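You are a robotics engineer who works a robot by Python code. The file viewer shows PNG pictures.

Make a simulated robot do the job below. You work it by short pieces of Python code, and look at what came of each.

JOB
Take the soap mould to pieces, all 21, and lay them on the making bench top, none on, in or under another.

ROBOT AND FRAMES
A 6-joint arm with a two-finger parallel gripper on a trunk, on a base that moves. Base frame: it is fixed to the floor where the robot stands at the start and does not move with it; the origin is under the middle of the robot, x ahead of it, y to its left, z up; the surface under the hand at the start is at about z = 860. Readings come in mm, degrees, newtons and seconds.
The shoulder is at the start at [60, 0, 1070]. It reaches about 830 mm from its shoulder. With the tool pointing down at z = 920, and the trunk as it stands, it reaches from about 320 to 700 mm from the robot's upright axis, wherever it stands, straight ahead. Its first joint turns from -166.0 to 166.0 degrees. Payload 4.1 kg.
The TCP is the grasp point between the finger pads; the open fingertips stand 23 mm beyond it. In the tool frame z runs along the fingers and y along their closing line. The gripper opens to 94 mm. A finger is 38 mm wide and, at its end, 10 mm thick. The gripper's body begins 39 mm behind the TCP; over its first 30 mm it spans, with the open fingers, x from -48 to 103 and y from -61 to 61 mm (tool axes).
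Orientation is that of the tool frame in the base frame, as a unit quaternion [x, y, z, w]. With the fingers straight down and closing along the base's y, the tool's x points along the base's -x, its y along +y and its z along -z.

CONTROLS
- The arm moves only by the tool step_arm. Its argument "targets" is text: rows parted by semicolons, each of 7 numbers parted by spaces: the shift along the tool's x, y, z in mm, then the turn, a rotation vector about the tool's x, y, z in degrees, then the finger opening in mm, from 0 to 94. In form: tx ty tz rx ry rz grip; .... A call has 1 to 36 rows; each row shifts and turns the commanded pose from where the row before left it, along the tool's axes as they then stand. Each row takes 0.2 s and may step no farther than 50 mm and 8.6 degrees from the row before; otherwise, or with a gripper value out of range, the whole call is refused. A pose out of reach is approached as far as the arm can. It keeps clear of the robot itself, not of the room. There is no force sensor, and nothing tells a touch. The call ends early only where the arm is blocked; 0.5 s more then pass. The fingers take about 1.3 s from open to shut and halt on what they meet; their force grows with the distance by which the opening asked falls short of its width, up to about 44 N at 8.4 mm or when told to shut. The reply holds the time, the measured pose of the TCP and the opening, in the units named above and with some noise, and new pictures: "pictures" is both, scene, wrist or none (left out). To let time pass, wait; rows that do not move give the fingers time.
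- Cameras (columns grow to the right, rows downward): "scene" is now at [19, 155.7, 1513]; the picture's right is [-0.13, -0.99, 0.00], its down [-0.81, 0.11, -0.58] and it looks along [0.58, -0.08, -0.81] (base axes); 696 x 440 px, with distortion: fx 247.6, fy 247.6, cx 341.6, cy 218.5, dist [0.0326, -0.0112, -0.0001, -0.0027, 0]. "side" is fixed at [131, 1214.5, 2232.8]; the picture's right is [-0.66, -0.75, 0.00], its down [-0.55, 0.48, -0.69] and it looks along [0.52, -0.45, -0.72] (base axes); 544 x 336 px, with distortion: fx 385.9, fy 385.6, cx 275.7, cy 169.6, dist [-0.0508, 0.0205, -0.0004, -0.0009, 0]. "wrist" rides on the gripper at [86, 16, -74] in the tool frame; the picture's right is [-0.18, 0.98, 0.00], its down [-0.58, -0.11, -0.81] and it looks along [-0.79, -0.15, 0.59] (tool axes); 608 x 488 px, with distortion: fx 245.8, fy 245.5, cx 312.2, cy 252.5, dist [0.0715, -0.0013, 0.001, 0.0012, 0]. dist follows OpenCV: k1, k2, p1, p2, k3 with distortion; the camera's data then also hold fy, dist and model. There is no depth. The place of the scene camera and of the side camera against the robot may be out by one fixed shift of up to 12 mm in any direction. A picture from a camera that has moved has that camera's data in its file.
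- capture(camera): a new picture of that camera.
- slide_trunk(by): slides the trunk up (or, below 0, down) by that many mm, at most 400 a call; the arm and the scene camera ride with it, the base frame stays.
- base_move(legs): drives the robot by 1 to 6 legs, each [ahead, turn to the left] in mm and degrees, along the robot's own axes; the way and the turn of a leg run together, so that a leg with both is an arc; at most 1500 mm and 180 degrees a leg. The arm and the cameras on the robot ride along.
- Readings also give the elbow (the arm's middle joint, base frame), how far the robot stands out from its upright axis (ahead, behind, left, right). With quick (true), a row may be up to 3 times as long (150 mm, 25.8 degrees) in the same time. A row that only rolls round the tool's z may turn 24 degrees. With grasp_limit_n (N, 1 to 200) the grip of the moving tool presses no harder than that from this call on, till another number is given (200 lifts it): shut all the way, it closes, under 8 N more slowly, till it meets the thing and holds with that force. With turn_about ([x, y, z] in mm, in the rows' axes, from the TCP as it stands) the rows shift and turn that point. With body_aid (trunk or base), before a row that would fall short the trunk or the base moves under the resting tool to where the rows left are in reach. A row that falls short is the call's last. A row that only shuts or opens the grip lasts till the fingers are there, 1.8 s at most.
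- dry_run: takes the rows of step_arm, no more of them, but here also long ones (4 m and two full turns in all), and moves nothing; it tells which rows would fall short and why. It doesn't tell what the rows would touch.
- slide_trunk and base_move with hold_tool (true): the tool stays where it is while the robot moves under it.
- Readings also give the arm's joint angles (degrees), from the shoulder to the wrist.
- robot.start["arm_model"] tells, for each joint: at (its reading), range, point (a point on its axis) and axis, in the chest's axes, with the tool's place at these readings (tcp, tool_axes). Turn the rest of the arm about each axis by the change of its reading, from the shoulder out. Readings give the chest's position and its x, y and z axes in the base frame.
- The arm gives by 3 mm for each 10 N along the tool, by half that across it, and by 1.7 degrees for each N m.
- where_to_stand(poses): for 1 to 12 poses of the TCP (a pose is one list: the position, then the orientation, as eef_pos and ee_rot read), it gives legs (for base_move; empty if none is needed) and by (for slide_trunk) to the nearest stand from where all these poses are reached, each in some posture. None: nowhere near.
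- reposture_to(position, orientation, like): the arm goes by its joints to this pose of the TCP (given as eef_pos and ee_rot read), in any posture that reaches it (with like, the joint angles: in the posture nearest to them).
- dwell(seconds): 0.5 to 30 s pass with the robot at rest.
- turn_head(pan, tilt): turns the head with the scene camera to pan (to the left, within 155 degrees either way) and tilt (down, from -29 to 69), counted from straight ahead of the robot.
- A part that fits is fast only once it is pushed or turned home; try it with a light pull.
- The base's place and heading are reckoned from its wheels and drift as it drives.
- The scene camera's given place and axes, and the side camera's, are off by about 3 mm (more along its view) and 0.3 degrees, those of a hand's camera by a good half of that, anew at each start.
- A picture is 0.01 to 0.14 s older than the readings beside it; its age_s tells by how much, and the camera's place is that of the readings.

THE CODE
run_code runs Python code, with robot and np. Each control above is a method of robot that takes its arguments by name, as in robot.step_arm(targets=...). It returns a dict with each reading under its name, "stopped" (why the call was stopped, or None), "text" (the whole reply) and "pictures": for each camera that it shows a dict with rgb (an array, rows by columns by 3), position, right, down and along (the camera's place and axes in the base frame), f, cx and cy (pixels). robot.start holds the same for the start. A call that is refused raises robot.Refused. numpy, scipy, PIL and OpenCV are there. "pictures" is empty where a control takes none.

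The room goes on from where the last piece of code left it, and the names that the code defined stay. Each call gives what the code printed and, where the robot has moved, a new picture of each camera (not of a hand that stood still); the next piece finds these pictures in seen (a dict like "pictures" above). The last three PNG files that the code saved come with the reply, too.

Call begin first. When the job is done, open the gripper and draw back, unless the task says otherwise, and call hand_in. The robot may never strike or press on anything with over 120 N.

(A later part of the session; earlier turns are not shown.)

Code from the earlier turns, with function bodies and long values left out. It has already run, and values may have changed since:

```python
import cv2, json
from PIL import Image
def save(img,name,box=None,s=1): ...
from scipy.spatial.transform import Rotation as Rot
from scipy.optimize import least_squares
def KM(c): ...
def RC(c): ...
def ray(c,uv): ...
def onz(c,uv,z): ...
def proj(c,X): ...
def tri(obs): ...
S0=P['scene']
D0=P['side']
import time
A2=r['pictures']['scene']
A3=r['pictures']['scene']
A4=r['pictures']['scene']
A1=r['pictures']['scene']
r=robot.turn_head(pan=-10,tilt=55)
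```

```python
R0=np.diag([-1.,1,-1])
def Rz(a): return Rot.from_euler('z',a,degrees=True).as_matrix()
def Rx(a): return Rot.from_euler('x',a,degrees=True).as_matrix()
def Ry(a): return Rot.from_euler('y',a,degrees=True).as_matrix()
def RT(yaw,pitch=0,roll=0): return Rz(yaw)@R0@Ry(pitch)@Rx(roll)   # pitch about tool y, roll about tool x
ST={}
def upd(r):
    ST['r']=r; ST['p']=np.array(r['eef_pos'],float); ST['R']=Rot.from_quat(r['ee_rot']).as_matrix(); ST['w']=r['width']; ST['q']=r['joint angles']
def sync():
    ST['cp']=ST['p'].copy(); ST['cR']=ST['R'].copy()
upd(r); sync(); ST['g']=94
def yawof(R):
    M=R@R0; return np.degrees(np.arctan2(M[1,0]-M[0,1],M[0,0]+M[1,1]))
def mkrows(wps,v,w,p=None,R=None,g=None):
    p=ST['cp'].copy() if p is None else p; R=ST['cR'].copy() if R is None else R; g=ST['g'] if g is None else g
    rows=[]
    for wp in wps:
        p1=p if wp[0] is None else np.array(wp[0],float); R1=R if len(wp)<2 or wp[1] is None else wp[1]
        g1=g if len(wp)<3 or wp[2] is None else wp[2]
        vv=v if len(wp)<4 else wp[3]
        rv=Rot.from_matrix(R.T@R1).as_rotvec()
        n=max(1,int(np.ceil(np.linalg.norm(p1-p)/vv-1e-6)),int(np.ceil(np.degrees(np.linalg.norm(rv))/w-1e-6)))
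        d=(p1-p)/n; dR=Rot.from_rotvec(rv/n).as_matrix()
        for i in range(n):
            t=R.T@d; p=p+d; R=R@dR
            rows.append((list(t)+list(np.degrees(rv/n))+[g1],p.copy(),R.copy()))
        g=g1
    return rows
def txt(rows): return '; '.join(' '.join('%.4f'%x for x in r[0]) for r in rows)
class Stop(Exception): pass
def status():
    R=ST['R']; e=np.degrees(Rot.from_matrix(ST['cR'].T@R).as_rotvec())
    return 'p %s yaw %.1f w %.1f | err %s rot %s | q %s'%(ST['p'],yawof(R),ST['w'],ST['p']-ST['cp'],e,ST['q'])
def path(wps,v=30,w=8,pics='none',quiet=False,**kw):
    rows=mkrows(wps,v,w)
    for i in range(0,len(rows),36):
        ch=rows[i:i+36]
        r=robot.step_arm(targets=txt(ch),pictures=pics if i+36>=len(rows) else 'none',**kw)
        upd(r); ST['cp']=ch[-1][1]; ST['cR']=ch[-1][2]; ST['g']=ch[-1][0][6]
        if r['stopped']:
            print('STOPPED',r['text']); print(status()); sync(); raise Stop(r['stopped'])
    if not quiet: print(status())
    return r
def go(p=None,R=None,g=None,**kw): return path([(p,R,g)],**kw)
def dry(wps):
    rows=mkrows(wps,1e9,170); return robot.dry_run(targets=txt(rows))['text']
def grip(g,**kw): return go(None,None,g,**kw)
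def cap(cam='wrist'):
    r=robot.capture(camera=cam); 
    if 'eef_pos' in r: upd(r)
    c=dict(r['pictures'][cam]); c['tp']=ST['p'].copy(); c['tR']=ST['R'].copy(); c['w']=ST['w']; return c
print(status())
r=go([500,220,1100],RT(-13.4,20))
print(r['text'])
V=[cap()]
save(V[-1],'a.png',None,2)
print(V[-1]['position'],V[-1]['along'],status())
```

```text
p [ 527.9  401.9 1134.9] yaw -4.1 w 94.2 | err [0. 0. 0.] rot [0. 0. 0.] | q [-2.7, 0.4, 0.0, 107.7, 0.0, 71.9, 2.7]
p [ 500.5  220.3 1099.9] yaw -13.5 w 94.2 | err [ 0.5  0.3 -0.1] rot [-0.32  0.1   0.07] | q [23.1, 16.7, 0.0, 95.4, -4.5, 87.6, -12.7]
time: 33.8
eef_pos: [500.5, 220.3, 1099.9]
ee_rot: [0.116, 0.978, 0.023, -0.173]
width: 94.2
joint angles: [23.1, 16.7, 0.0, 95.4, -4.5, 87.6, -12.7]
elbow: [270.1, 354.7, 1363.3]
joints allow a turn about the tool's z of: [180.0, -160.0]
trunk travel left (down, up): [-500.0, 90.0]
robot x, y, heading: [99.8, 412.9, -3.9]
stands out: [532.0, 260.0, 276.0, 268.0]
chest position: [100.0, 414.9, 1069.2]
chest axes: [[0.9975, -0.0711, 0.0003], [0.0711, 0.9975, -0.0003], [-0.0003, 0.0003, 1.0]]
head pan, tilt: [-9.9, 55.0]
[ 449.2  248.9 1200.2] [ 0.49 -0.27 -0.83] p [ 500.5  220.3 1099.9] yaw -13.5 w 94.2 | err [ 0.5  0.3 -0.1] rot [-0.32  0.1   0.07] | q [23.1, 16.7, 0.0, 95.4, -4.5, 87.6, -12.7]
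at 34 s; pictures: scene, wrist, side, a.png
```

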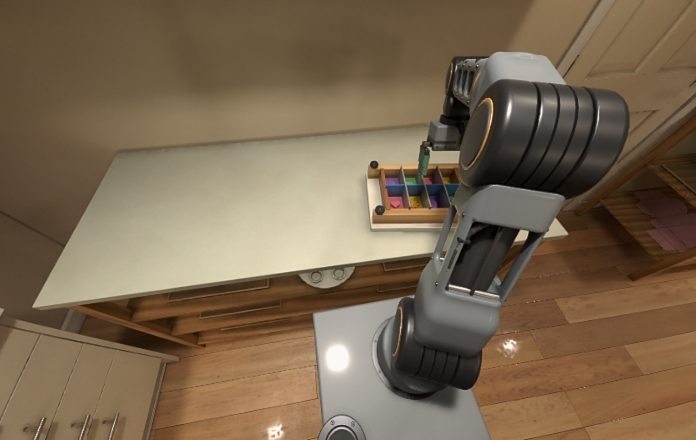

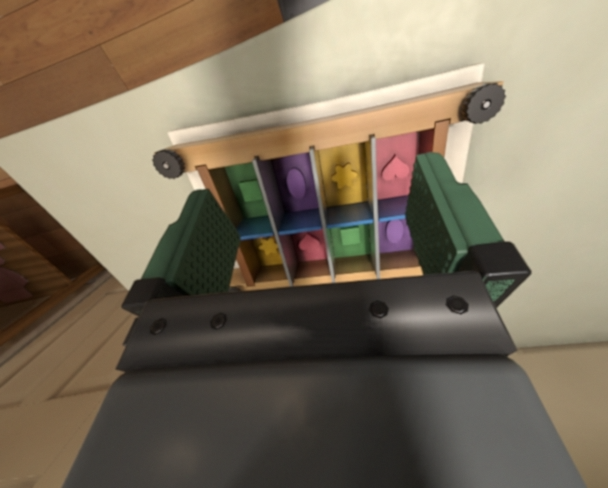

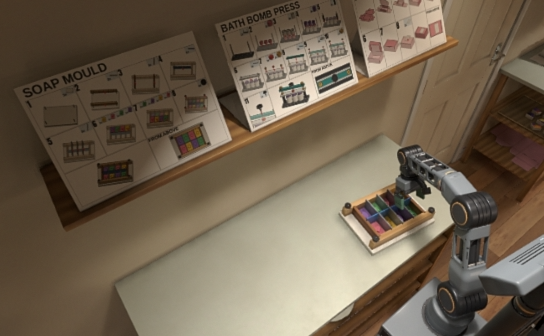

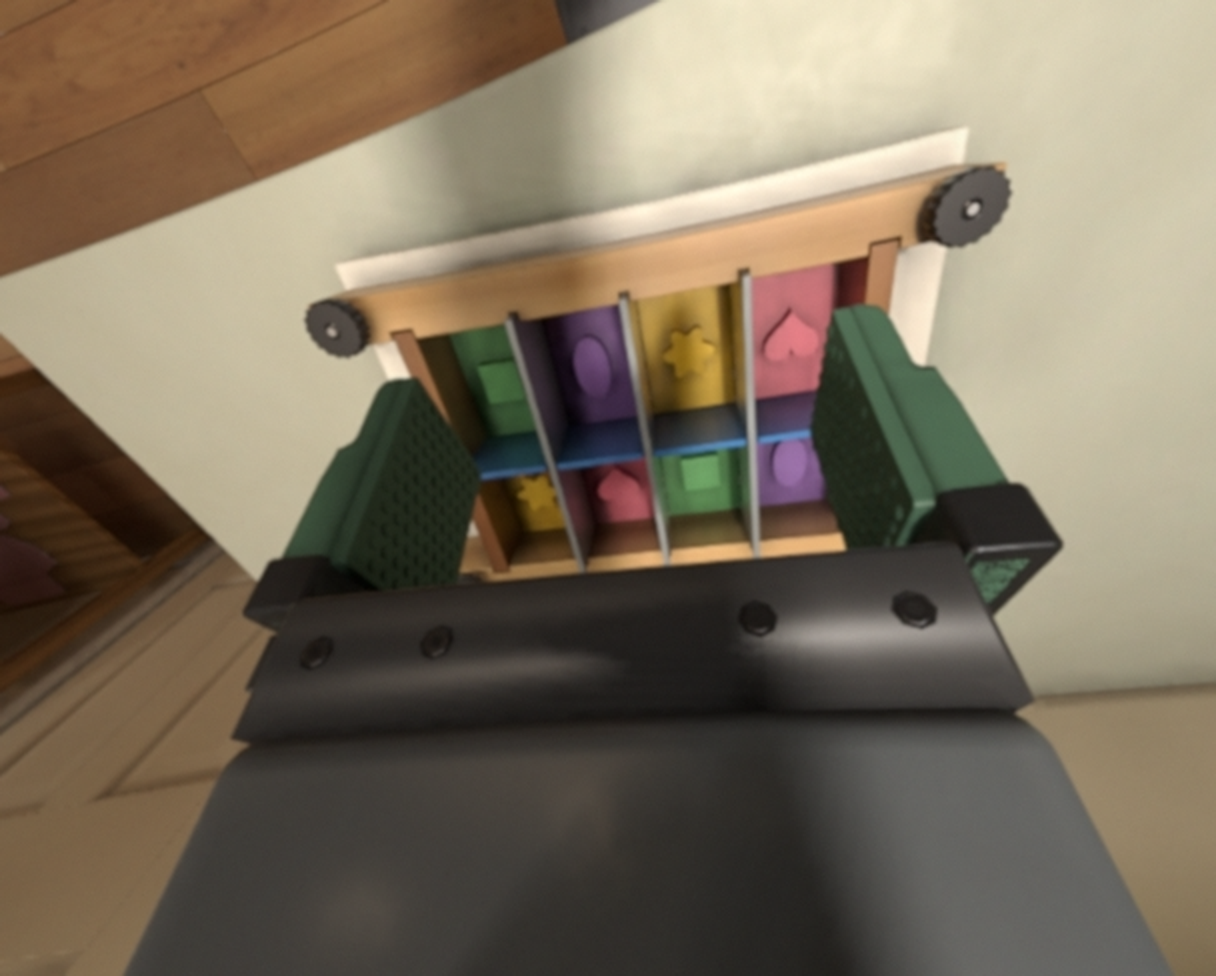

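```python
def look(p,R,g=None,v=40):
    go(p,R,g,v=v,quiet=True); robot.dwell(seconds=0.5); c=cap(); V.append(c); print(len(V)-1,status()); return c
look([560,220,1080],RT(-13.4,20))
look([560,300,1030],RT(-13.4,10))
look([540,130,1030],RT(-13.4,10))
look([570,260,1080],RT(-103.4,20))
look([580,300,1010],RT(-103.4,0))
look([560,130,1080],RT(76.6,20))
look([545,100,1010],RT(76.6,0))
def mosaic(cs,name,box=(0,0,608,300),s=1.5,cols=2):
    ims=[Image.fromarray(c['rgb']).crop(box) for c in cs]; ims=[i.resize((int(i.width*s),int(i.height*s)),Image.LANCZOS) for i in ims]
    w,h=ims[0].size; M=Image.new('RGB',(w*cols,h*((len(ims)+cols-1)//cols)))
    for k,i in enumerate(ims): M.paste(i,((k%cols)*w,(k//cols)*h))
    M.save(name)
mosaic(V[1:3],'a.png',s=2,cols=1);mosaic(V[3:5],'b.png',s=2,cols=1);mosaic(V[5:7],'c.png',s=2,cols=1)
```

```text
1 p [ 560.6  220.6 1078.2] yaw -13.4 w 94.2 | err [ 0.6  0.6 -1.8] rot [-0.05  0.3   0.  ] | q [19.9, 27.5, 0.0, 83.0, -3.5, 89.4, -9.8]
2 p [ 560.6  299.9 1029.3] yaw -13.5 w 94.2 | err [ 0.6 -0.1 -0.7] rot [0.37 0.12 0.13] | q [11.0, 20.4, 0.0, 101.4, -0.6, 68.4, -1.3]
3 p [ 540.4  132.  1030.6] yaw -13.6 w 94.2 | err [0.4 2.  0.6] rot [-0.05  0.52  0.2 ] | q [30.9, 29.6, 0.0, 87.2, -4.0, 72.9, -19.9]
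4 p [ 571.4  259.9 1080. ] yaw -103.6 w 94.2 | err [ 1.4 -0.1 -0. ] rot [ 0.18 -0.02  0.24] | q [23.7, 17.7, 0.0, 97.3, 20.4, 71.5, 68.2]
5 p [ 580.1  300.  1009.3] yaw -103.5 w 94.2 | err [ 0.1 -0.  -0.7] rot [-0.09 -0.07  0.09] | q [10.6, 19.8, 0.0, 105.5, -0.1, 54.6, 88.7]
6 p [ 562.5  131.2 1079.5] yaw 77.0 w 94.2 | err [ 2.5  1.2 -0.5] rot [-0.09  0.26 -0.39] | q [23.9, 21.6, 0.0, 92.0, -22.0, 63.2, -95.3]
7 p [ 545.9  100.5 1009.3] yaw 76.8 w 94.2 | err [ 0.9  0.5 -0.7] rot [-0.23  0.11 -0.24] | q [34.6, 29.7, 0.0, 90.3, -0.2, 60.2, -115.4]
at 50 s; pictures: scene, wrist, side, a.png, b.png, c.png
```

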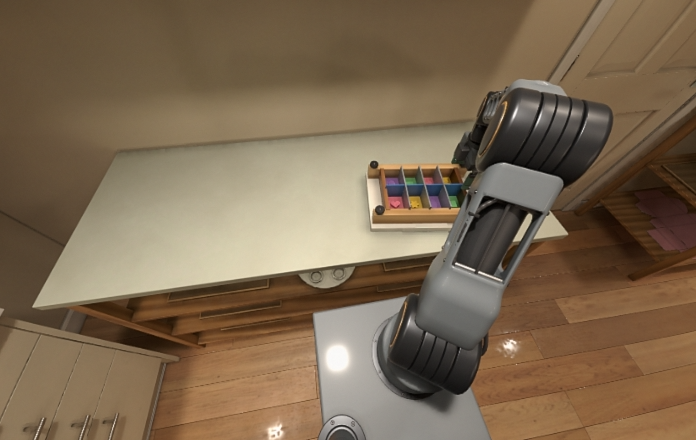

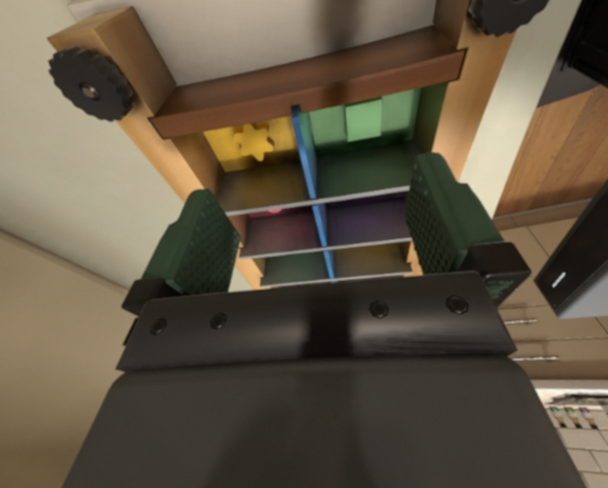

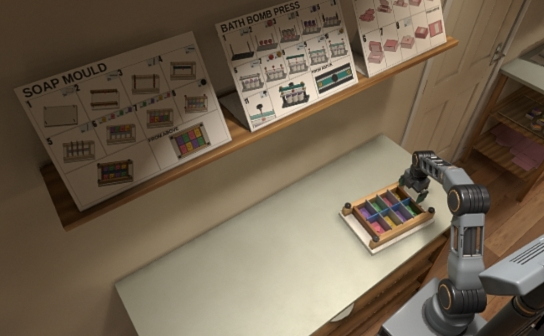

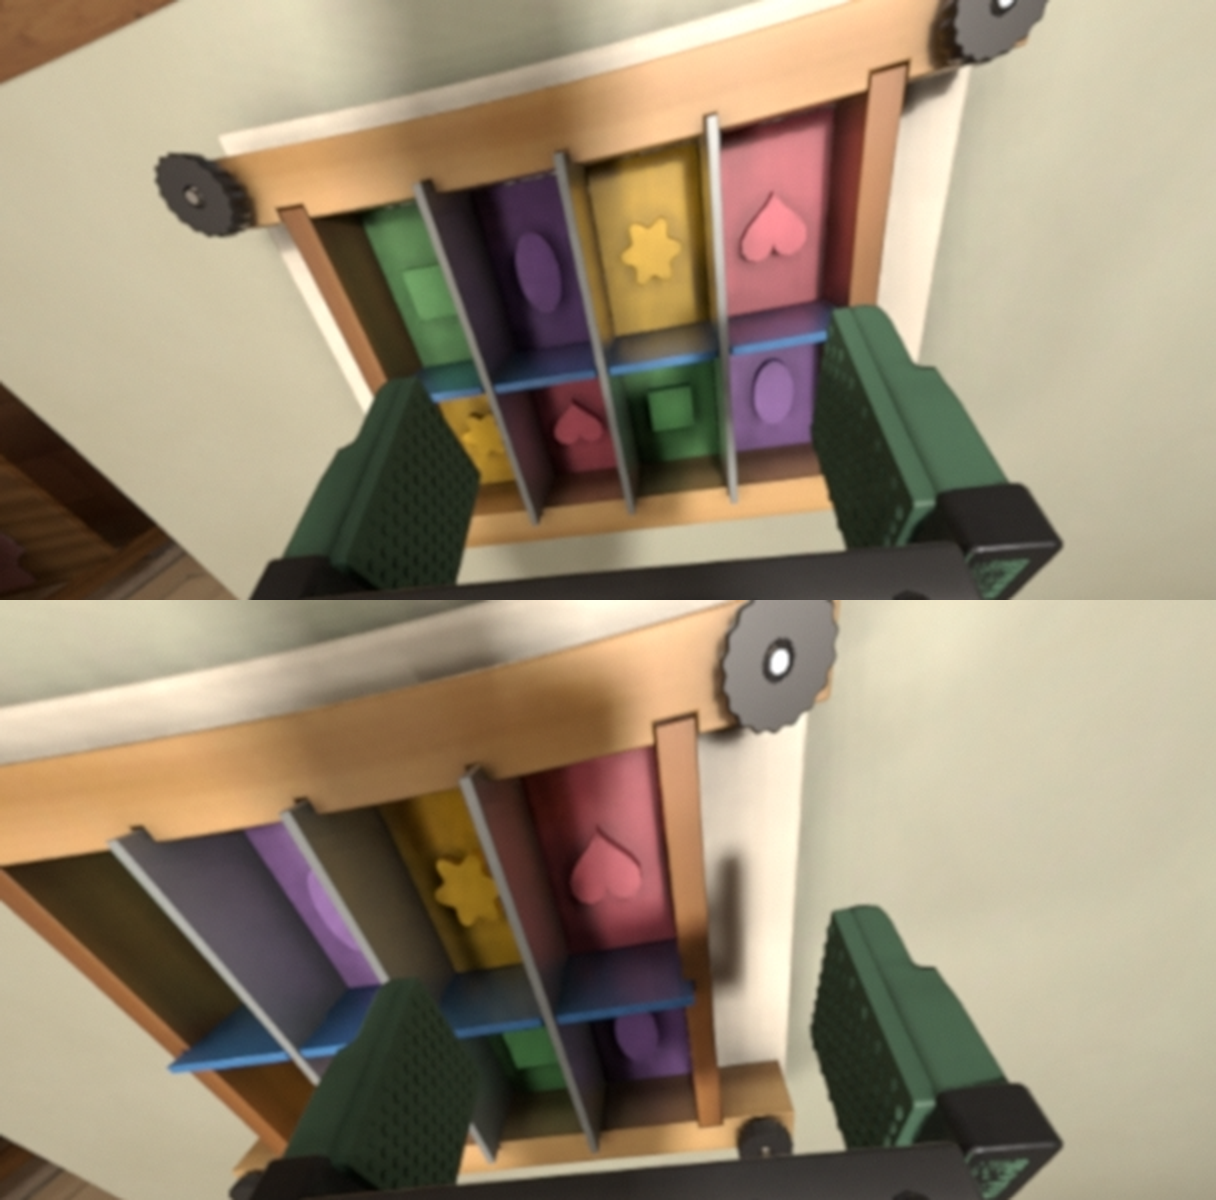

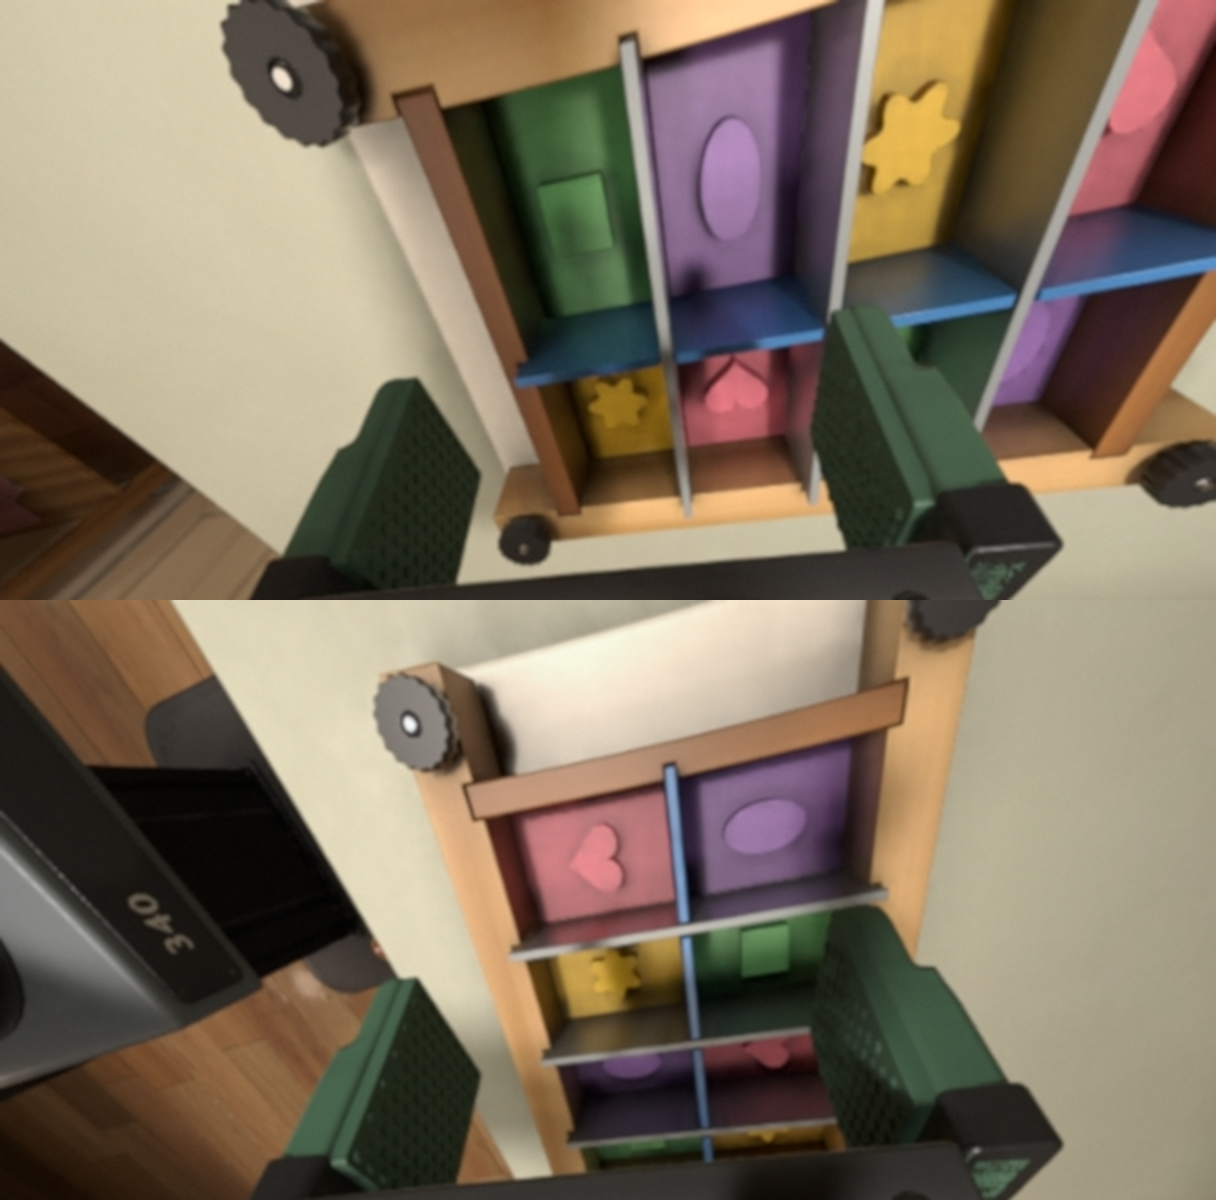

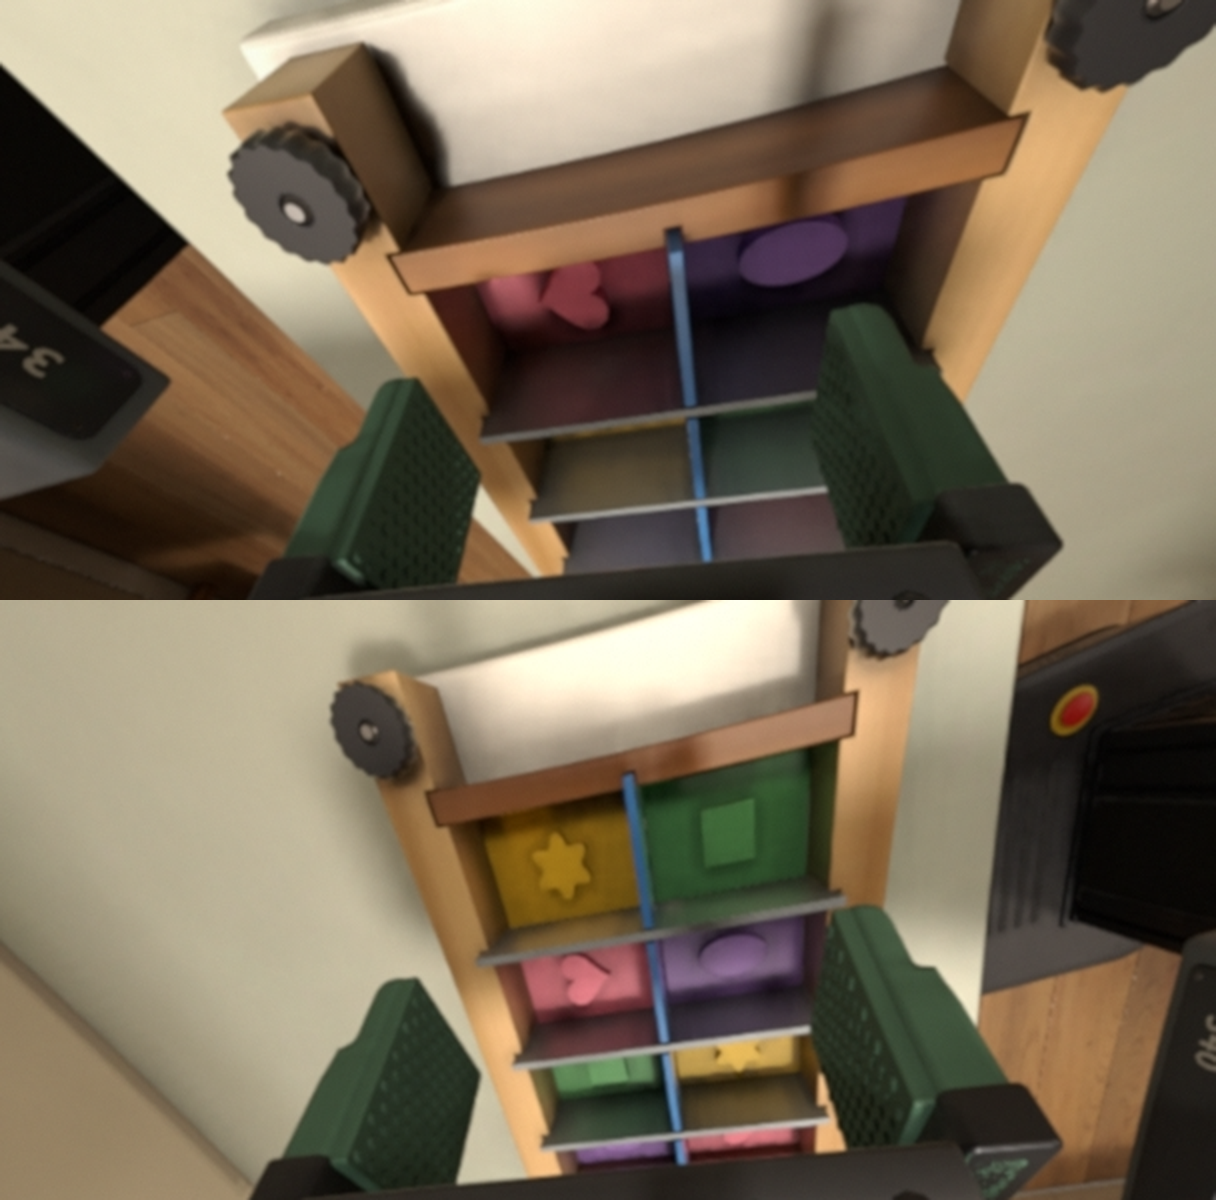

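```python
F={'FL':{0:(973,208),2:(779,61),4:(410,123),5:(294,211)},
'FR':{0:(332,331),1:(194,196),3:(283,77),6:(904,1)},
'BR':{3:(523,549),6:(368,132),7:(179,185)},
'BL':{2:(766,552),3:(1203,484),5:(1158,3)},
'Lfo':{0:(900,238),1:(908,62),2:(696,113),4:(464,186),5:(388,255)},
'Lfi':{0:(870,244),1:(870,71),2:(654,124),4:(474,220),5:(410,294)},
'Lbo':{2:(722,524),4:(907,79),5:(1028,113),3:(1124,455)},
'Lbi':{2:(699,526),4:(903,124),5:(1005,173),3:(1092,458)},
'Rfo':{0:(391,333),1:(278,209),3:(394,96),6:(858,91),7:(933,97)},
'Rfi':{0:(411,329),1:(302,205),3:(433,86),6:(853,136),7:(920,159)},
'Rbo':{3:(558,515),6:(427,193),7:(297,237)},
'Rbi':{3:(580,513),6:(438,226),7:(325,279)},
'heart':{0:(790,309),1:(773,193),2:(598,228),4:(571,263),5:(541,298)},
'sq':{1:(405,270),3:(539,181),6:(755,198)},
'd1f':{0:(745,272),1:(711,118),2:(467,174),4:(511,357),5:(482,438)},
'd1b':{0:(756,555),1:(734,501),2:(595,550),4:(886,294)},
'd2f':{0:(623,295),1:(559,155),2:(287,214),4:(544,459),5:(530,518),6:(828,514)},
'd2b':{0:(666,562),1:(631,512),2:(493,560),3:(814,502),6:(544,543)},
'd3f':{0:(510,318),1:(419,187),2:(114,247),3:(628,41),4:(568,539),6:(843,302)},
'd3b':{0:(582,569),1:(536,523),3:(688,516),6:(478,362)},
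'bFL':{0:(968,128),5:(243,45)},'bFR':{0:(335,265),1:(220,136)},
}
h2=lambda uv:np.array(uv)/2-0.5
def cc(c,x=None):
    x=HE if x is None else x
    d=dict(c); tR=c['tR']; d['position']=np.array(c['position'])+tR@x[:3]
    D=tR@Rot.from_rotvec(np.radians(x[3:6])).as_matrix()@tR.T
    for k in('right','down','along'): d[k]=D@np.array(c[k])
    return d
def BA(F,x0=np.zeros(6)):
    names=list(F); X0=np.array([tri([(cc(V[i],x0),h2(uv)) for i,uv in F[n].items()])[0] for n in names])
    def res(z):
        x=z[:6];X=z[6:].reshape(-1,3); C={i:cc(V[i],x) for i in set(i for n in names for i in F[n])}
        o=[x[:3]/3*0.5,x[3:]/0.4*0.5]
        for n,Xn in zip(names,X):
            for i,uv in F[n].items(): o.append(proj(C[i],Xn)[0]-h2(uv))
        return np.concatenate(o)
    s=least_squares(res,np.r_[x0,X0.ravel()],loss='soft_l1')
    x=s.x[:6];X=s.x[6:].reshape(-1,3)
    print('HE',x,'rms',np.sqrt(np.mean(s.fun[6:]**2)),'before',np.sqrt(np.mean(res(np.r_[x0,X0.ravel()])[6:]**2)))
    for n,Xn in zip(names,X): print(n,Xn,[round(float(np.linalg.norm(proj(cc(V[i],x),Xn)[0]-h2(uv))),1) for i,uv in F[n].items()])
    return x,dict(zip(names,X))
HE,PT=BA(F)
for c in V: print(c['tR'].T@(c['position']-c['tp']), c['tR'].T@c['along'])
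```

```text
HE [ 1.95 -0.74 -0.02 -0.16 -0.26 -0.27] rms 4.401740572105965 before 3.855597526919026
FL [515.24 359.73 946.71] [1.3, 0.2, 1.1, 1.0]
FR [447.92  72.97 947.91] [1.5, 0.5, 0.2, 2.6]
BR [631.76  27.76 945.92] [0.8, 0.3, 0.3]
BL [697.51 316.31 947.33] [1.2, 0.9, 0.5]
Lfo [518.01 338.48 931.18] [0.8, 0.4, 0.1, 1.3, 1.6]
Lfi [515.09 326.48 931.52] [0.4, 1.1, 0.3, 1.0, 1.5]
Lbo [687.29 299.   931.54] [0.3, 3.0, 0.8, 0.7]
Lbi [684.1  287.39 932.41] [0.7, 2.3, 1.5, 0.6]
Rfo [459.61  88.81 929.48] [0.6, 0.8, 0.9, 1.5, 1.5]
Rfi [462.22 100.95 930.37] [0.8, 0.8, 1.1, 0.2, 0.3]
Rbo [628.65  49.05 930.62] [0.9, 0.9, 0.5]
Rbi [631.5   60.8  931.23] [0.8, 0.7, 0.7]
heart [539.58 292.93 897.37] [0.3, 0.3, 0.7, 0.2, 1.7]
sq [496.65 108.96 895.61] [0.7, 0.6, 0.6]
d1f [502.7  270.71 940.85] [1.4, 0.4, 0.8, 0.8, 1.3]
d1b [668.94 231.83 943.45] [0.3, 0.2, 0.4, 0.2]
d2f [490.23 214.02 942.77] [2.8, 0.8, 0.7, 0.6, 0.7, 44.4]
d2b [650.5  176.72 948.7 ] [1.0, 0.8, 3.1, 2.4, 37.3]
d3f [476.4  156.71 942.4 ] [0.8, 0.9, 3.8, 1.1, 1.5, 0.6]
d3b [642.51 116.7  942.69] [1.3, 0.6, 0.6, 0.5]
bFL [496.6  384.76 884.22] [2.1, 1.1]
bFR [418.6   56.31 882.81] [0.6, 0.5]
[ 87.57  16.24 -74.68] [-0.79 -0.15  0.59]
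[ 87.87  16.16 -75.39] [-0.79 -0.15  0.59]
[ 85.76  17.   -74.91] [-0.79 -0.15  0.6 ]
[ 86.2   15.76 -73.09] [-0.79 -0.15  0.59]
[ 87.13  13.69 -75.21] [-0.79 -0.15  0.59]
[ 86.6   17.27 -75.08] [-0.79 -0.15  0.59]
[ 87.77  17.69 -74.97] [-0.79 -0.15  0.59]
[ 85.9   15.68 -74.27] [-0.79 -0.15  0.59]
at 50 s; pictures: none, as the robot has not moved
```

```python
F['d1f'][6]=F['d2f'].pop(6); F['d1b'][6]=F['d2b'].pop(6); F['d2b'][6]=(515,462)
import io,contextlib
HE,PT=BA(F)
camP=np.mean([c['tR'].T@(c['position']-c['tp']) for c in V],0); camR=Rot.from_matrix([c['tR'].T@RC(c).T for c in V]).mean().as_matrix()
print(camP,[np.degrees(Rot.from_matrix(camR.T@c['tR'].T@RC(c).T).as_rotvec()) for c in V])
def fromtool(c):
    d=dict(c); d['position']=c['tp']+c['tR']@camP; M=c['tR']@camR
    d['right'],d['down'],d['along']=M.T; return d
Vk=V; V=[fromtool(c) for c in Vk]; HE2,PT2=BA(F); V=Vk
for i in range(4):
    c=cap(); print(c['tp'],c['position'],c['along']*100)
```

```text
HE [ 1.78 -0.74 -0.54 -0.18 -0.21 -0.2 ] rms 0.7751547784189884 before 1.0064376510261115
FL [515.39 359.71 947.24] [1.0, 0.3, 1.3, 0.8]
FR [448.    73.26 948.79] [1.6, 0.5, 0.3, 2.8]
BR [631.79  27.72 946.29] [0.9, 0.4, 0.3]
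BL [697.6  316.03 947.64] [1.2, 1.1, 0.6]
Lfo [518.16 338.43 931.58] [0.7, 0.3, 0.1, 1.4, 1.3]
Lfi [515.21 326.43 931.93] [0.4, 0.9, 0.3, 1.1, 1.2]
Lbo [687.34 298.74 931.87] [0.2, 3.1, 0.8, 0.9]
Lbi [684.15 287.13 932.78] [0.7, 2.5, 1.4, 0.6]
Rfo [459.64  88.91 930.08] [0.6, 0.9, 0.8, 1.3, 1.6]
Rfi [462.28 101.07 930.9 ] [1.0, 1.0, 0.9, 0.3, 0.4]
Rbo [628.67  49.   931.  ] [1.0, 1.0, 0.5]
Rbi [631.52  60.75 931.63] [0.9, 0.8, 0.7]
heart [539.65 292.86 897.74] [0.3, 0.2, 0.7, 0.3, 1.5]
sq [496.68 109.05 896.33] [0.7, 0.6, 0.5]
d1f [502.76 270.58 940.91] [1.2, 0.5, 0.8, 1.0, 1.1, 0.5]
d1b [669.14 231.3  942.94] [0.6, 0.3, 0.5, 0.3, 1.6]
d2f [489.9  213.6  942.32] [2.2, 0.3, 1.2, 0.6, 0.3]
d2b [656.19 173.91 942.31] [0.7, 0.5, 0.6, 1.5, 1.2]
d3f [476.5  156.76 943.12] [0.9, 0.9, 3.4, 1.0, 1.7, 0.8]
d3b [642.4  116.62 943.28] [1.4, 0.6, 0.5, 0.6]
bFL [496.87 384.83 884.93] [1.8, 1.0]
bFR [418.45  56.29 883.2 ] [0.7, 0.5]
[ 86.85  16.19 -74.7 ] [array([ 0.01, -0.04, -0.03]), array([-0.11, -0.03,  0.17]), array([0.27, 0.13, 0.17]), array([-0.25, -0.16, -0.06]), array([ 0.06,  0.18, -0.22]), array([ 0.1 ,  0.07, -0.12]), array([-0.12, -0.11,  0.15]), array([ 0.03, -0.04, -0.05])]
HE [-2.15  0.33  3.36  0.02  0.02  0.01] rms 0.9491312366214184 before 1.239836181145984
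FL [516.82 357.54 945.94] [0.6, 0.4, 1.5, 0.3]
FR [449.9   74.97 946.62] [2.0, 0.2, 1.2, 4.8]
BR [631.59  29.96 943.03] [0.9, 1.6, 0.5]
BL [694.29 313.79 946.11] [2.1, 2.4, 0.7]
Lfo [519.43 336.44 929.99] [0.7, 0.4, 0.2, 1.1, 0.3]
Lfi [516.52 324.68 930.32] [0.3, 0.9, 0.3, 1.0, 0.4]
Lbo [684.68 296.81 931.02] [0.3, 1.7, 1.4, 1.4]
Lbi [681.61 285.41 931.93] [0.5, 2.8, 0.9, 0.8]
Rfo [461.11  90.29 928.24] [0.7, 0.2, 1.0, 1.0, 1.3]
Rfi [463.77 102.29 929.06] [1.0, 0.6, 1.3, 2.0, 2.3]
Rbo [628.41  51.04 928.15] [1.1, 1.2, 0.6]
Rbi [631.17  62.68 928.91] [0.8, 0.9, 0.4]
heart [540.42 291.51 896.65] [0.4, 0.4, 0.5, 1.2, 0.6]
sq [498.17 109.78 892.7 ] [1.0, 0.9, 0.3]
d1f [504.26 269.65 938.47] [1.4, 0.6, 0.4, 0.5, 1.7, 1.6]
d1b [668.91 230.31 940.17] [0.3, 1.3, 0.7, 0.9, 1.7]
d2f [491.45 213.59 940.72] [2.4, 0.3, 1.5, 1.3, 1.2]
d2b [655.47 174.13 940.4 ] [0.9, 1.1, 0.6, 1.8, 1.5]
d3f [478.25 157.52 941.73] [1.3, 1.4, 3.8, 1.6, 2.3, 2.4]
d3b [642.68 117.62 940.2 ] [1.9, 1.1, 0.7, 0.8]
bFL [498.17 382.34 884.86] [0.9, 0.6]
bFR [419.91  56.35 879.75] [0.6, 0.4]
[ 545.9  100.5 1009.3] [ 511.4   20.5 1083.8] [ 32.33  73.68 -59.39]
[ 545.9  100.5 1009.3] [ 511.4   20.5 1083.8] [ 32.33  73.68 -59.39]
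[ 545.9  100.5 1009.3] [ 511.4   20.5 1083.8] [ 32.33  73.68 -59.39]
[ 545.9  100.5 1009.3] [ 511.4   20.5 1083.8] [ 32.33  73.68 -59.39]
at 50 s; pictures: none, as the robot has not moved
```

```python
t0=time.time()
go([545,100,1040],quiet=True)
go([515.4,359.7,1040],RT(-13.35),50,quiet=True)
go([515.4,359.7,990],v=15)
for i in range(4):
    robot.dwell(seconds=0.5); c=cap(); print(c['tp'],c['position'],c['tR'].T@(c['position']-c['tp']))
n0=len(V)
for yaw in (-13.35,76.65,156,-13.35,-103.35,-173):
    look([515.4,359.7,990],RT(yaw))
def crops(cs,X,name,half=50,s=5,cols=3,extra=None):
    tiles=[]
    for c in cs:
        k=cc(c); uv=proj(k,X)[0]; x0=int(round(uv[0]))-half; y0=int(round(uv[1]))-half
        im=np.array(Image.fromarray(c['rgb']).crop((x0,y0,x0+2*half,y0+2*half)).resize((2*half*s,2*half*s),Image.BICUBIC))
        im=(255*(im/255.)**0.75).astype(np.uint8)
        for Y in ([X] if extra is None else extra):
            u=(proj(k,Y)[0]-[x0,y0]+0.5)*s; cv2.circle(im,(int(u[0]),int(u[1])),1,(255,0,0),-1)
        tiles.append(im)
    while len(tiles)%cols: tiles.append(tiles[0]*0)
    Image.fromarray(np.vstack([np.hstack(tiles[i:i+cols]) for i in range(0,len(tiles),cols)])).save(name)
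def circ(c,r,z,n=36): return [np.array([c[0]+r*np.cos(a),c[1]+r*np.sin(a),z]) for a in np.linspace(0,2*np.pi,n,endpoint=False)]
crops(V[n0:],PT['FL'],'a.png',extra=[PT['FL']]+circ(PT['FL'],16,946))
print(time.time()-t0)
```

```text
p [516.4 359.  988.8] yaw -13.4 w 49.4 | err [ 1.  -0.7 -1.2] rot [0.35 0.07 0.09] | q [3.9, 10.2, 0.0, 123.1, -0.4, 46.9, 5.6]
[516.4 359.  988.8] [ 437.   395.7 1064.3] [ 85.85  16.77 -75.5 ]
[516.4 359.  988.8] [ 437.   395.7 1064.4] [ 85.85  16.77 -75.6 ]
[516.4 359.  988.8] [ 437.   395.7 1064.4] [ 85.85  16.77 -75.6 ]
[516.4 359.  988.8] [ 437.   395.7 1064.4] [ 85.85  16.77 -75.6 ]
8 p [516.3 359.1 989.2] yaw -13.4 w 49.4 | err [ 0.9 -0.6 -0.8] rot [0.35 0.07 0.09] | q [3.9, 10.2, 0.0, 123.1, -0.4, 46.9, 5.6]
9 p [516.2 359.  989. ] yaw 76.8 w 49.4 | err [ 0.8 -0.7 -1. ] rot [-0.37  0.29 -0.11] | q [4.0, 10.3, 0.0, 123.0, -0.3, 47.1, -84.6]
10 p [515.3 358.9 990.3] yaw 156.2 w 49.4 | err [-0.1 -0.8  0.3] rot [-0.27 -0.18 -0.23] | q [3.8, 10.1, 0.0, 123.1, -0.4, 47.1, -163.8]
11 p [515.1 358.9 990.1] yaw -13.4 w 49.4 | err [-0.3 -0.8  0.1] rot [0.03 0.23 0.09] | q [4.0, 10.1, 0.0, 123.1, 0.1, 47.2, 5.3]
12 p [514.6 359.6 990.3] yaw -103.4 w 49.4 | err [-0.8 -0.1  0.3] rot [ 0.07 -0.09  0.05] | q [4.0, 10.0, 0.0, 123.3, -0.1, 46.7, 95.4]
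13 p [515.7 360.  990.3] yaw -172.9 w 49.4 | err [0.3 0.3 0.3] rot [-0.21 -0.24 -0.11] | q [3.9, 10.1, 0.0, 123.1, -0.4, 47.0, 165.2]
34.82746148109436
at 75 s; pictures: scene, wrist, side, a.png
```

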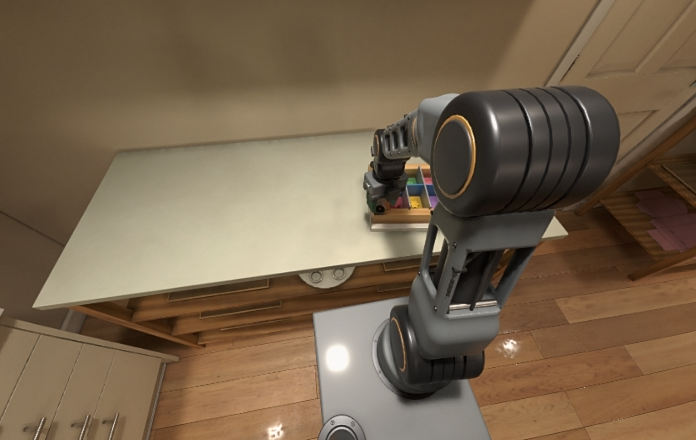

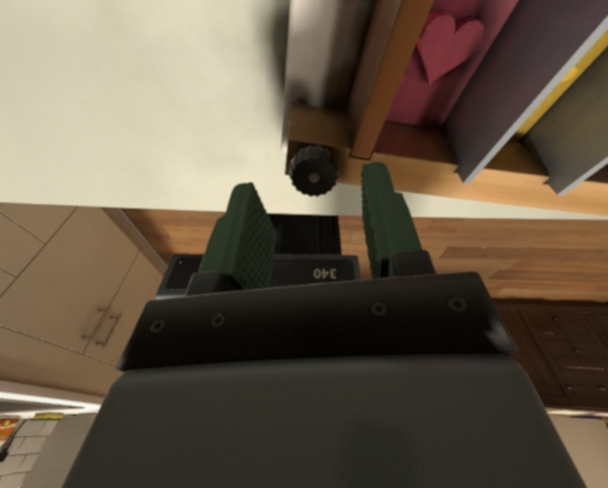

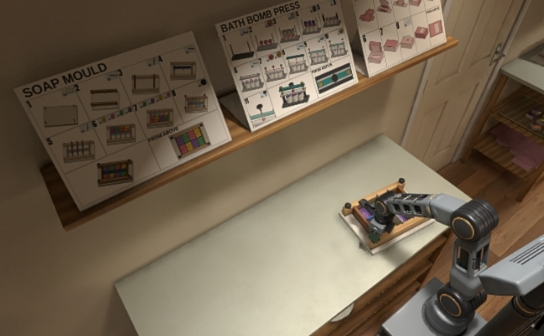

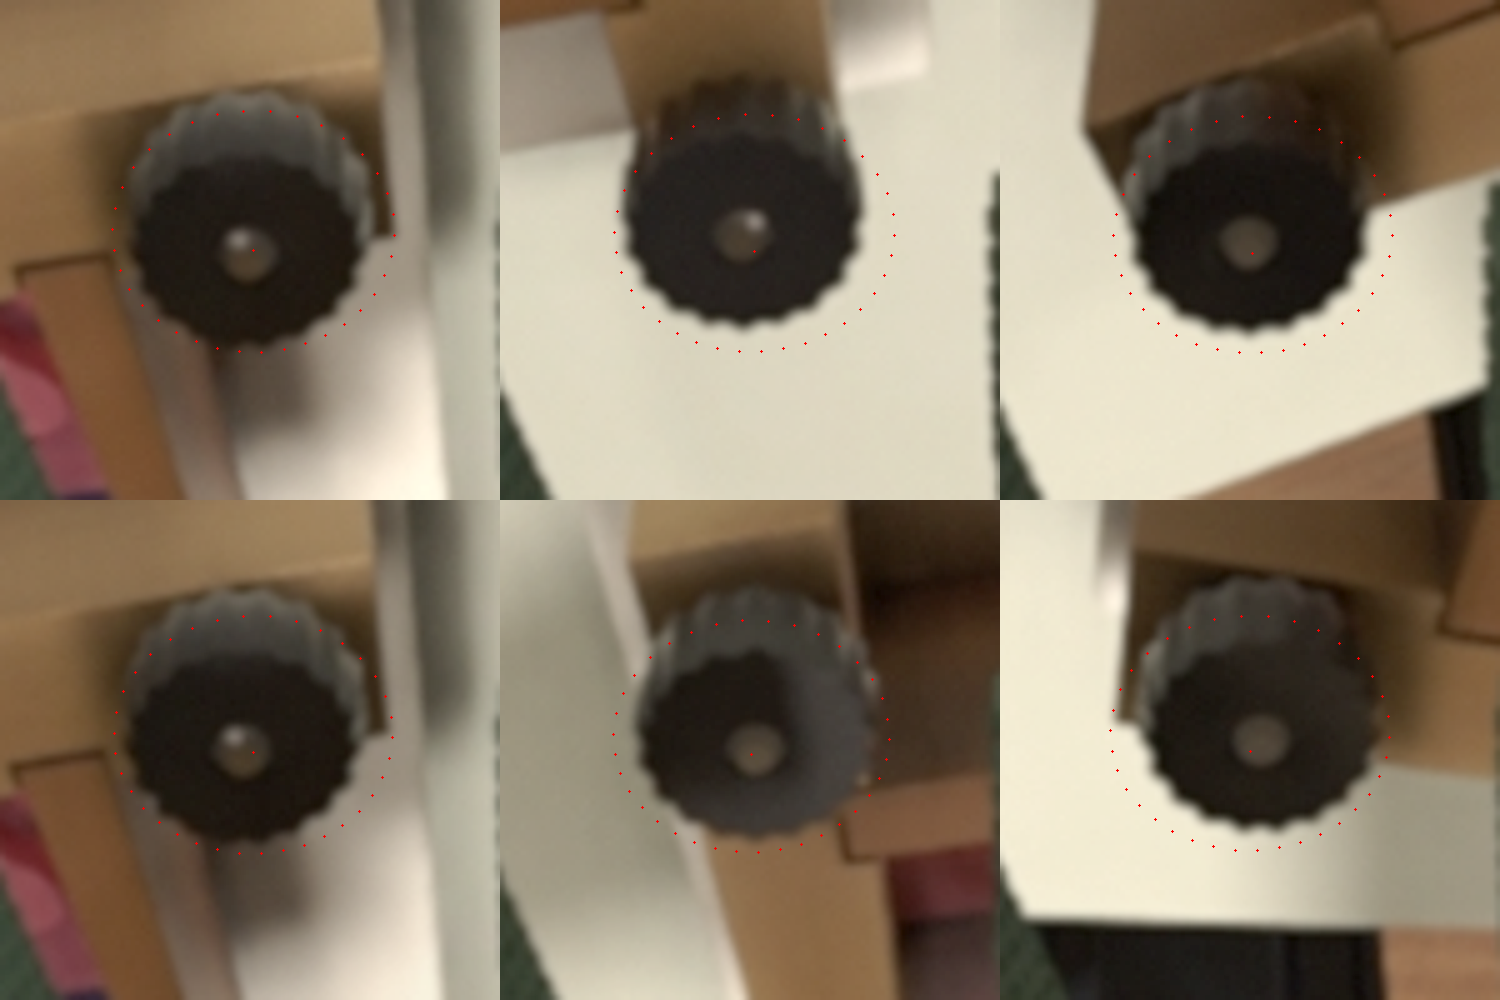

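```python
def uncrop(cs,X,pts,half=50,s=5,cols=3):
    out=[]
    for k,(c,p) in enumerate(zip(cs,pts)):
        uv=proj(cc(c),X)[0]; x0=int(round(uv[0]))-half; y0=int(round(uv[1]))-half
        out.append(np.array([x0+(p[0]-(k%cols)*2*half*s)/s-0.5,y0+(p[1]-(k//cols)*2*half*s)/s-0.5]))
    return out
uvs=uncrop(V[n0:],PT['FL'],[(247,253),(741,236),(1249,242),(241,749),(754,747),(1261,740)])
for k,uv in enumerate(uvs): F['FL'][n0+k]=tuple((uv+0.5)*2)
print(np.array(uvs))
HE,PT=BA(F)
camP=np.mean([c['tR'].T@(c['position']-c['tp']) for c in V],0); camR=Rot.from_matrix([c['tR'].T@RC(c).T for c in V]).mean().as_matrix()
print(camP,camR.T*100)
def truetool(c):
    R=RC(c).T@camR.T; return c['position']-R@camP,R
for c in V[n0:]:
    p,R=truetool(c); print(c['tp'],p,R[:,2]*57.3,c['tR'][:,2]*57.3, onz(cc(c),uvs[V.index(c)-n0] if False else uvs[[id(x) for x in V].index(id(c))-n0],947.5))
```

```text
[[310.9 177.1]
 [311.7 176.7]
 [314.3 175.9]
 [309.7 177.3]
 [313.3 178.9]
 [313.7 177.5]]
HE [ 1.08 -0.44 -0.   -0.12 -0.18 -0.16] rms 0.8126215219667277 before 0.997810349127673
FL [515.74 359.1  946.32] [1.8, 1.1, 2.0, 0.4, 1.0, 1.8, 0.9, 1.4, 0.8, 1.6]
FR [448.51  73.58 948.82] [1.8, 0.7, 0.3, 2.5]
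BR [631.45  28.24 946.32] [0.8, 0.4, 0.2]
BL [697.44 315.43 947.21] [1.7, 1.1, 0.6]
Lfo [518.48 338.12 931.63] [0.5, 0.1, 0.5, 1.7, 1.3]
Lfi [515.53 326.16 931.94] [0.2, 0.8, 0.7, 1.4, 1.3]
Lbo [687.16 298.25 931.52] [0.3, 3.2, 0.7, 0.9]
Lbi [683.97 286.68 932.48] [0.6, 2.4, 1.2, 0.5]
Rfo [460.09  89.17 930.21] [0.7, 1.0, 0.9, 1.4, 1.3]
Rfi [462.68 101.28 931.09] [1.0, 0.8, 1.1, 0.4, 0.3]
Rbo [628.33  49.43 931.14] [1.0, 1.0, 0.4]
Rbi [631.19  61.13 931.74] [0.8, 0.7, 0.6]
heart [539.83 292.63 897.83] [0.4, 0.2, 1.1, 0.5, 1.5]
sq [497.01 109.24 896.6 ] [0.6, 0.5, 0.5]
d1f [503.1  270.46 940.76] [1.3, 0.6, 1.2, 1.2, 1.2, 0.6]
d1b [668.86 231.26 942.88] [0.6, 0.4, 0.8, 0.4, 1.7]
d2f [490.31 213.67 942.17] [2.4, 0.3, 1.2, 0.5, 0.3]
d2b [656.17 173.98 942.02] [0.8, 0.5, 0.7, 1.3, 1.2]
d3f [476.92 156.8  942.82] [1.1, 0.7, 3.4, 0.7, 1.6, 0.5]
d3b [642.24 116.79 943.21] [1.4, 0.6, 0.6, 0.6]
bFL [497.07 384.3  884.88] [1.8, 1.0]
bFR [418.68  56.15 882.67] [0.7, 0.5]
[ 86.7   16.25 -74.7 ] [[-18.39  98.29   0.01]
 [-58.17 -10.87 -80.61]
 [-79.24 -14.83  59.17]]
[516.3 359.1 989.2] [517.35 359.48 989.62] [ -0.22  -0.36 -57.3 ] [ -0.15  -0.33 -57.3 ] [515.51 359.08 947.5 ]
[516.2 359.  989. ] [516.64 359.65 988.84] [ -0.39  -0.16 -57.3 ] [ -0.43  -0.19 -57.3 ] [515.73 357.25 947.5 ]
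[515.3 358.9 990.3] [516.1  361.23 990.28] [ -0.22  -0.34 -57.3 ] [ -0.27  -0.18 -57.3 ] [516.78 359.04 947.5 ]
[515.1 358.9 990.1] [515.97 359.81 990.33] [ -0.3    0.09 -57.3 ] [ -0.23   0.03 -57.3 ] [514.39 358.85 947.5 ]
[514.6 359.6 990.3] [515.99 361.04 990.51] [ -0.1   -0.03 -57.3 ] [ -0.09  -0.07 -57.3 ] [516.28 360.43 947.5 ]
[515.7 360.  990.3] [515.62 359.12 989.27] [ -0.25  -0.14 -57.3 ] [ -0.21  -0.24 -57.3 ] [516.89 358.16 947.5 ]
at 75 s; pictures: none, as the robot has not moved
```

```python
N={'FL':np.array([515.7,358.7])}
go([*N['FL'],975],RT(-173),44,v=10,quiet=True)
go([*N['FL'],958],v=4)
c0=cap()
grip(0,grasp_limit_n=25); robot.dwell(seconds=0.5)
c1=cap(); print(status())
go([*N['FL'],958.2],RT(-173+48),w=4)
c2=cap()
mosaic([c0,c1,c2],'a.png',box=(108,50,508,300),s=2,cols=2)
```

```text
p [515.8 358.6 957.1] yaw -172.8 w 43.6 | err [ 0.1 -0.1 -0.9] rot [-0.11 -0.12 -0.22] | q [4.1, 14.2, 0.0, 124.6, -0.3, 41.3, 164.8]
p [515.8 358.4 957. ] yaw -172.8 w 27.1 | err [ 0.1 -0.3 -1. ] rot [-0.22 -0.13 -0.22] | q [4.1, 14.2, 0.0, 124.7, -0.3, 41.3, 164.9]
p [515.8 358.4 957. ] yaw -172.8 w 27.1 | err [ 0.1 -0.3 -1. ] rot [-0.22 -0.13 -0.22] | q [4.1, 14.2, 0.0, 124.7, -0.3, 41.3, 164.9]
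p [515.8 358.5 957.1] yaw -125.0 w 26.8 | err [ 0.1 -0.2 -1.1] rot [ 0.   -0.26 -0.03] | q [4.0, 14.2, 0.0, 124.7, -0.4, 41.3, 117.2]
at 82 s; pictures: scene, wrist, side, a.png
```

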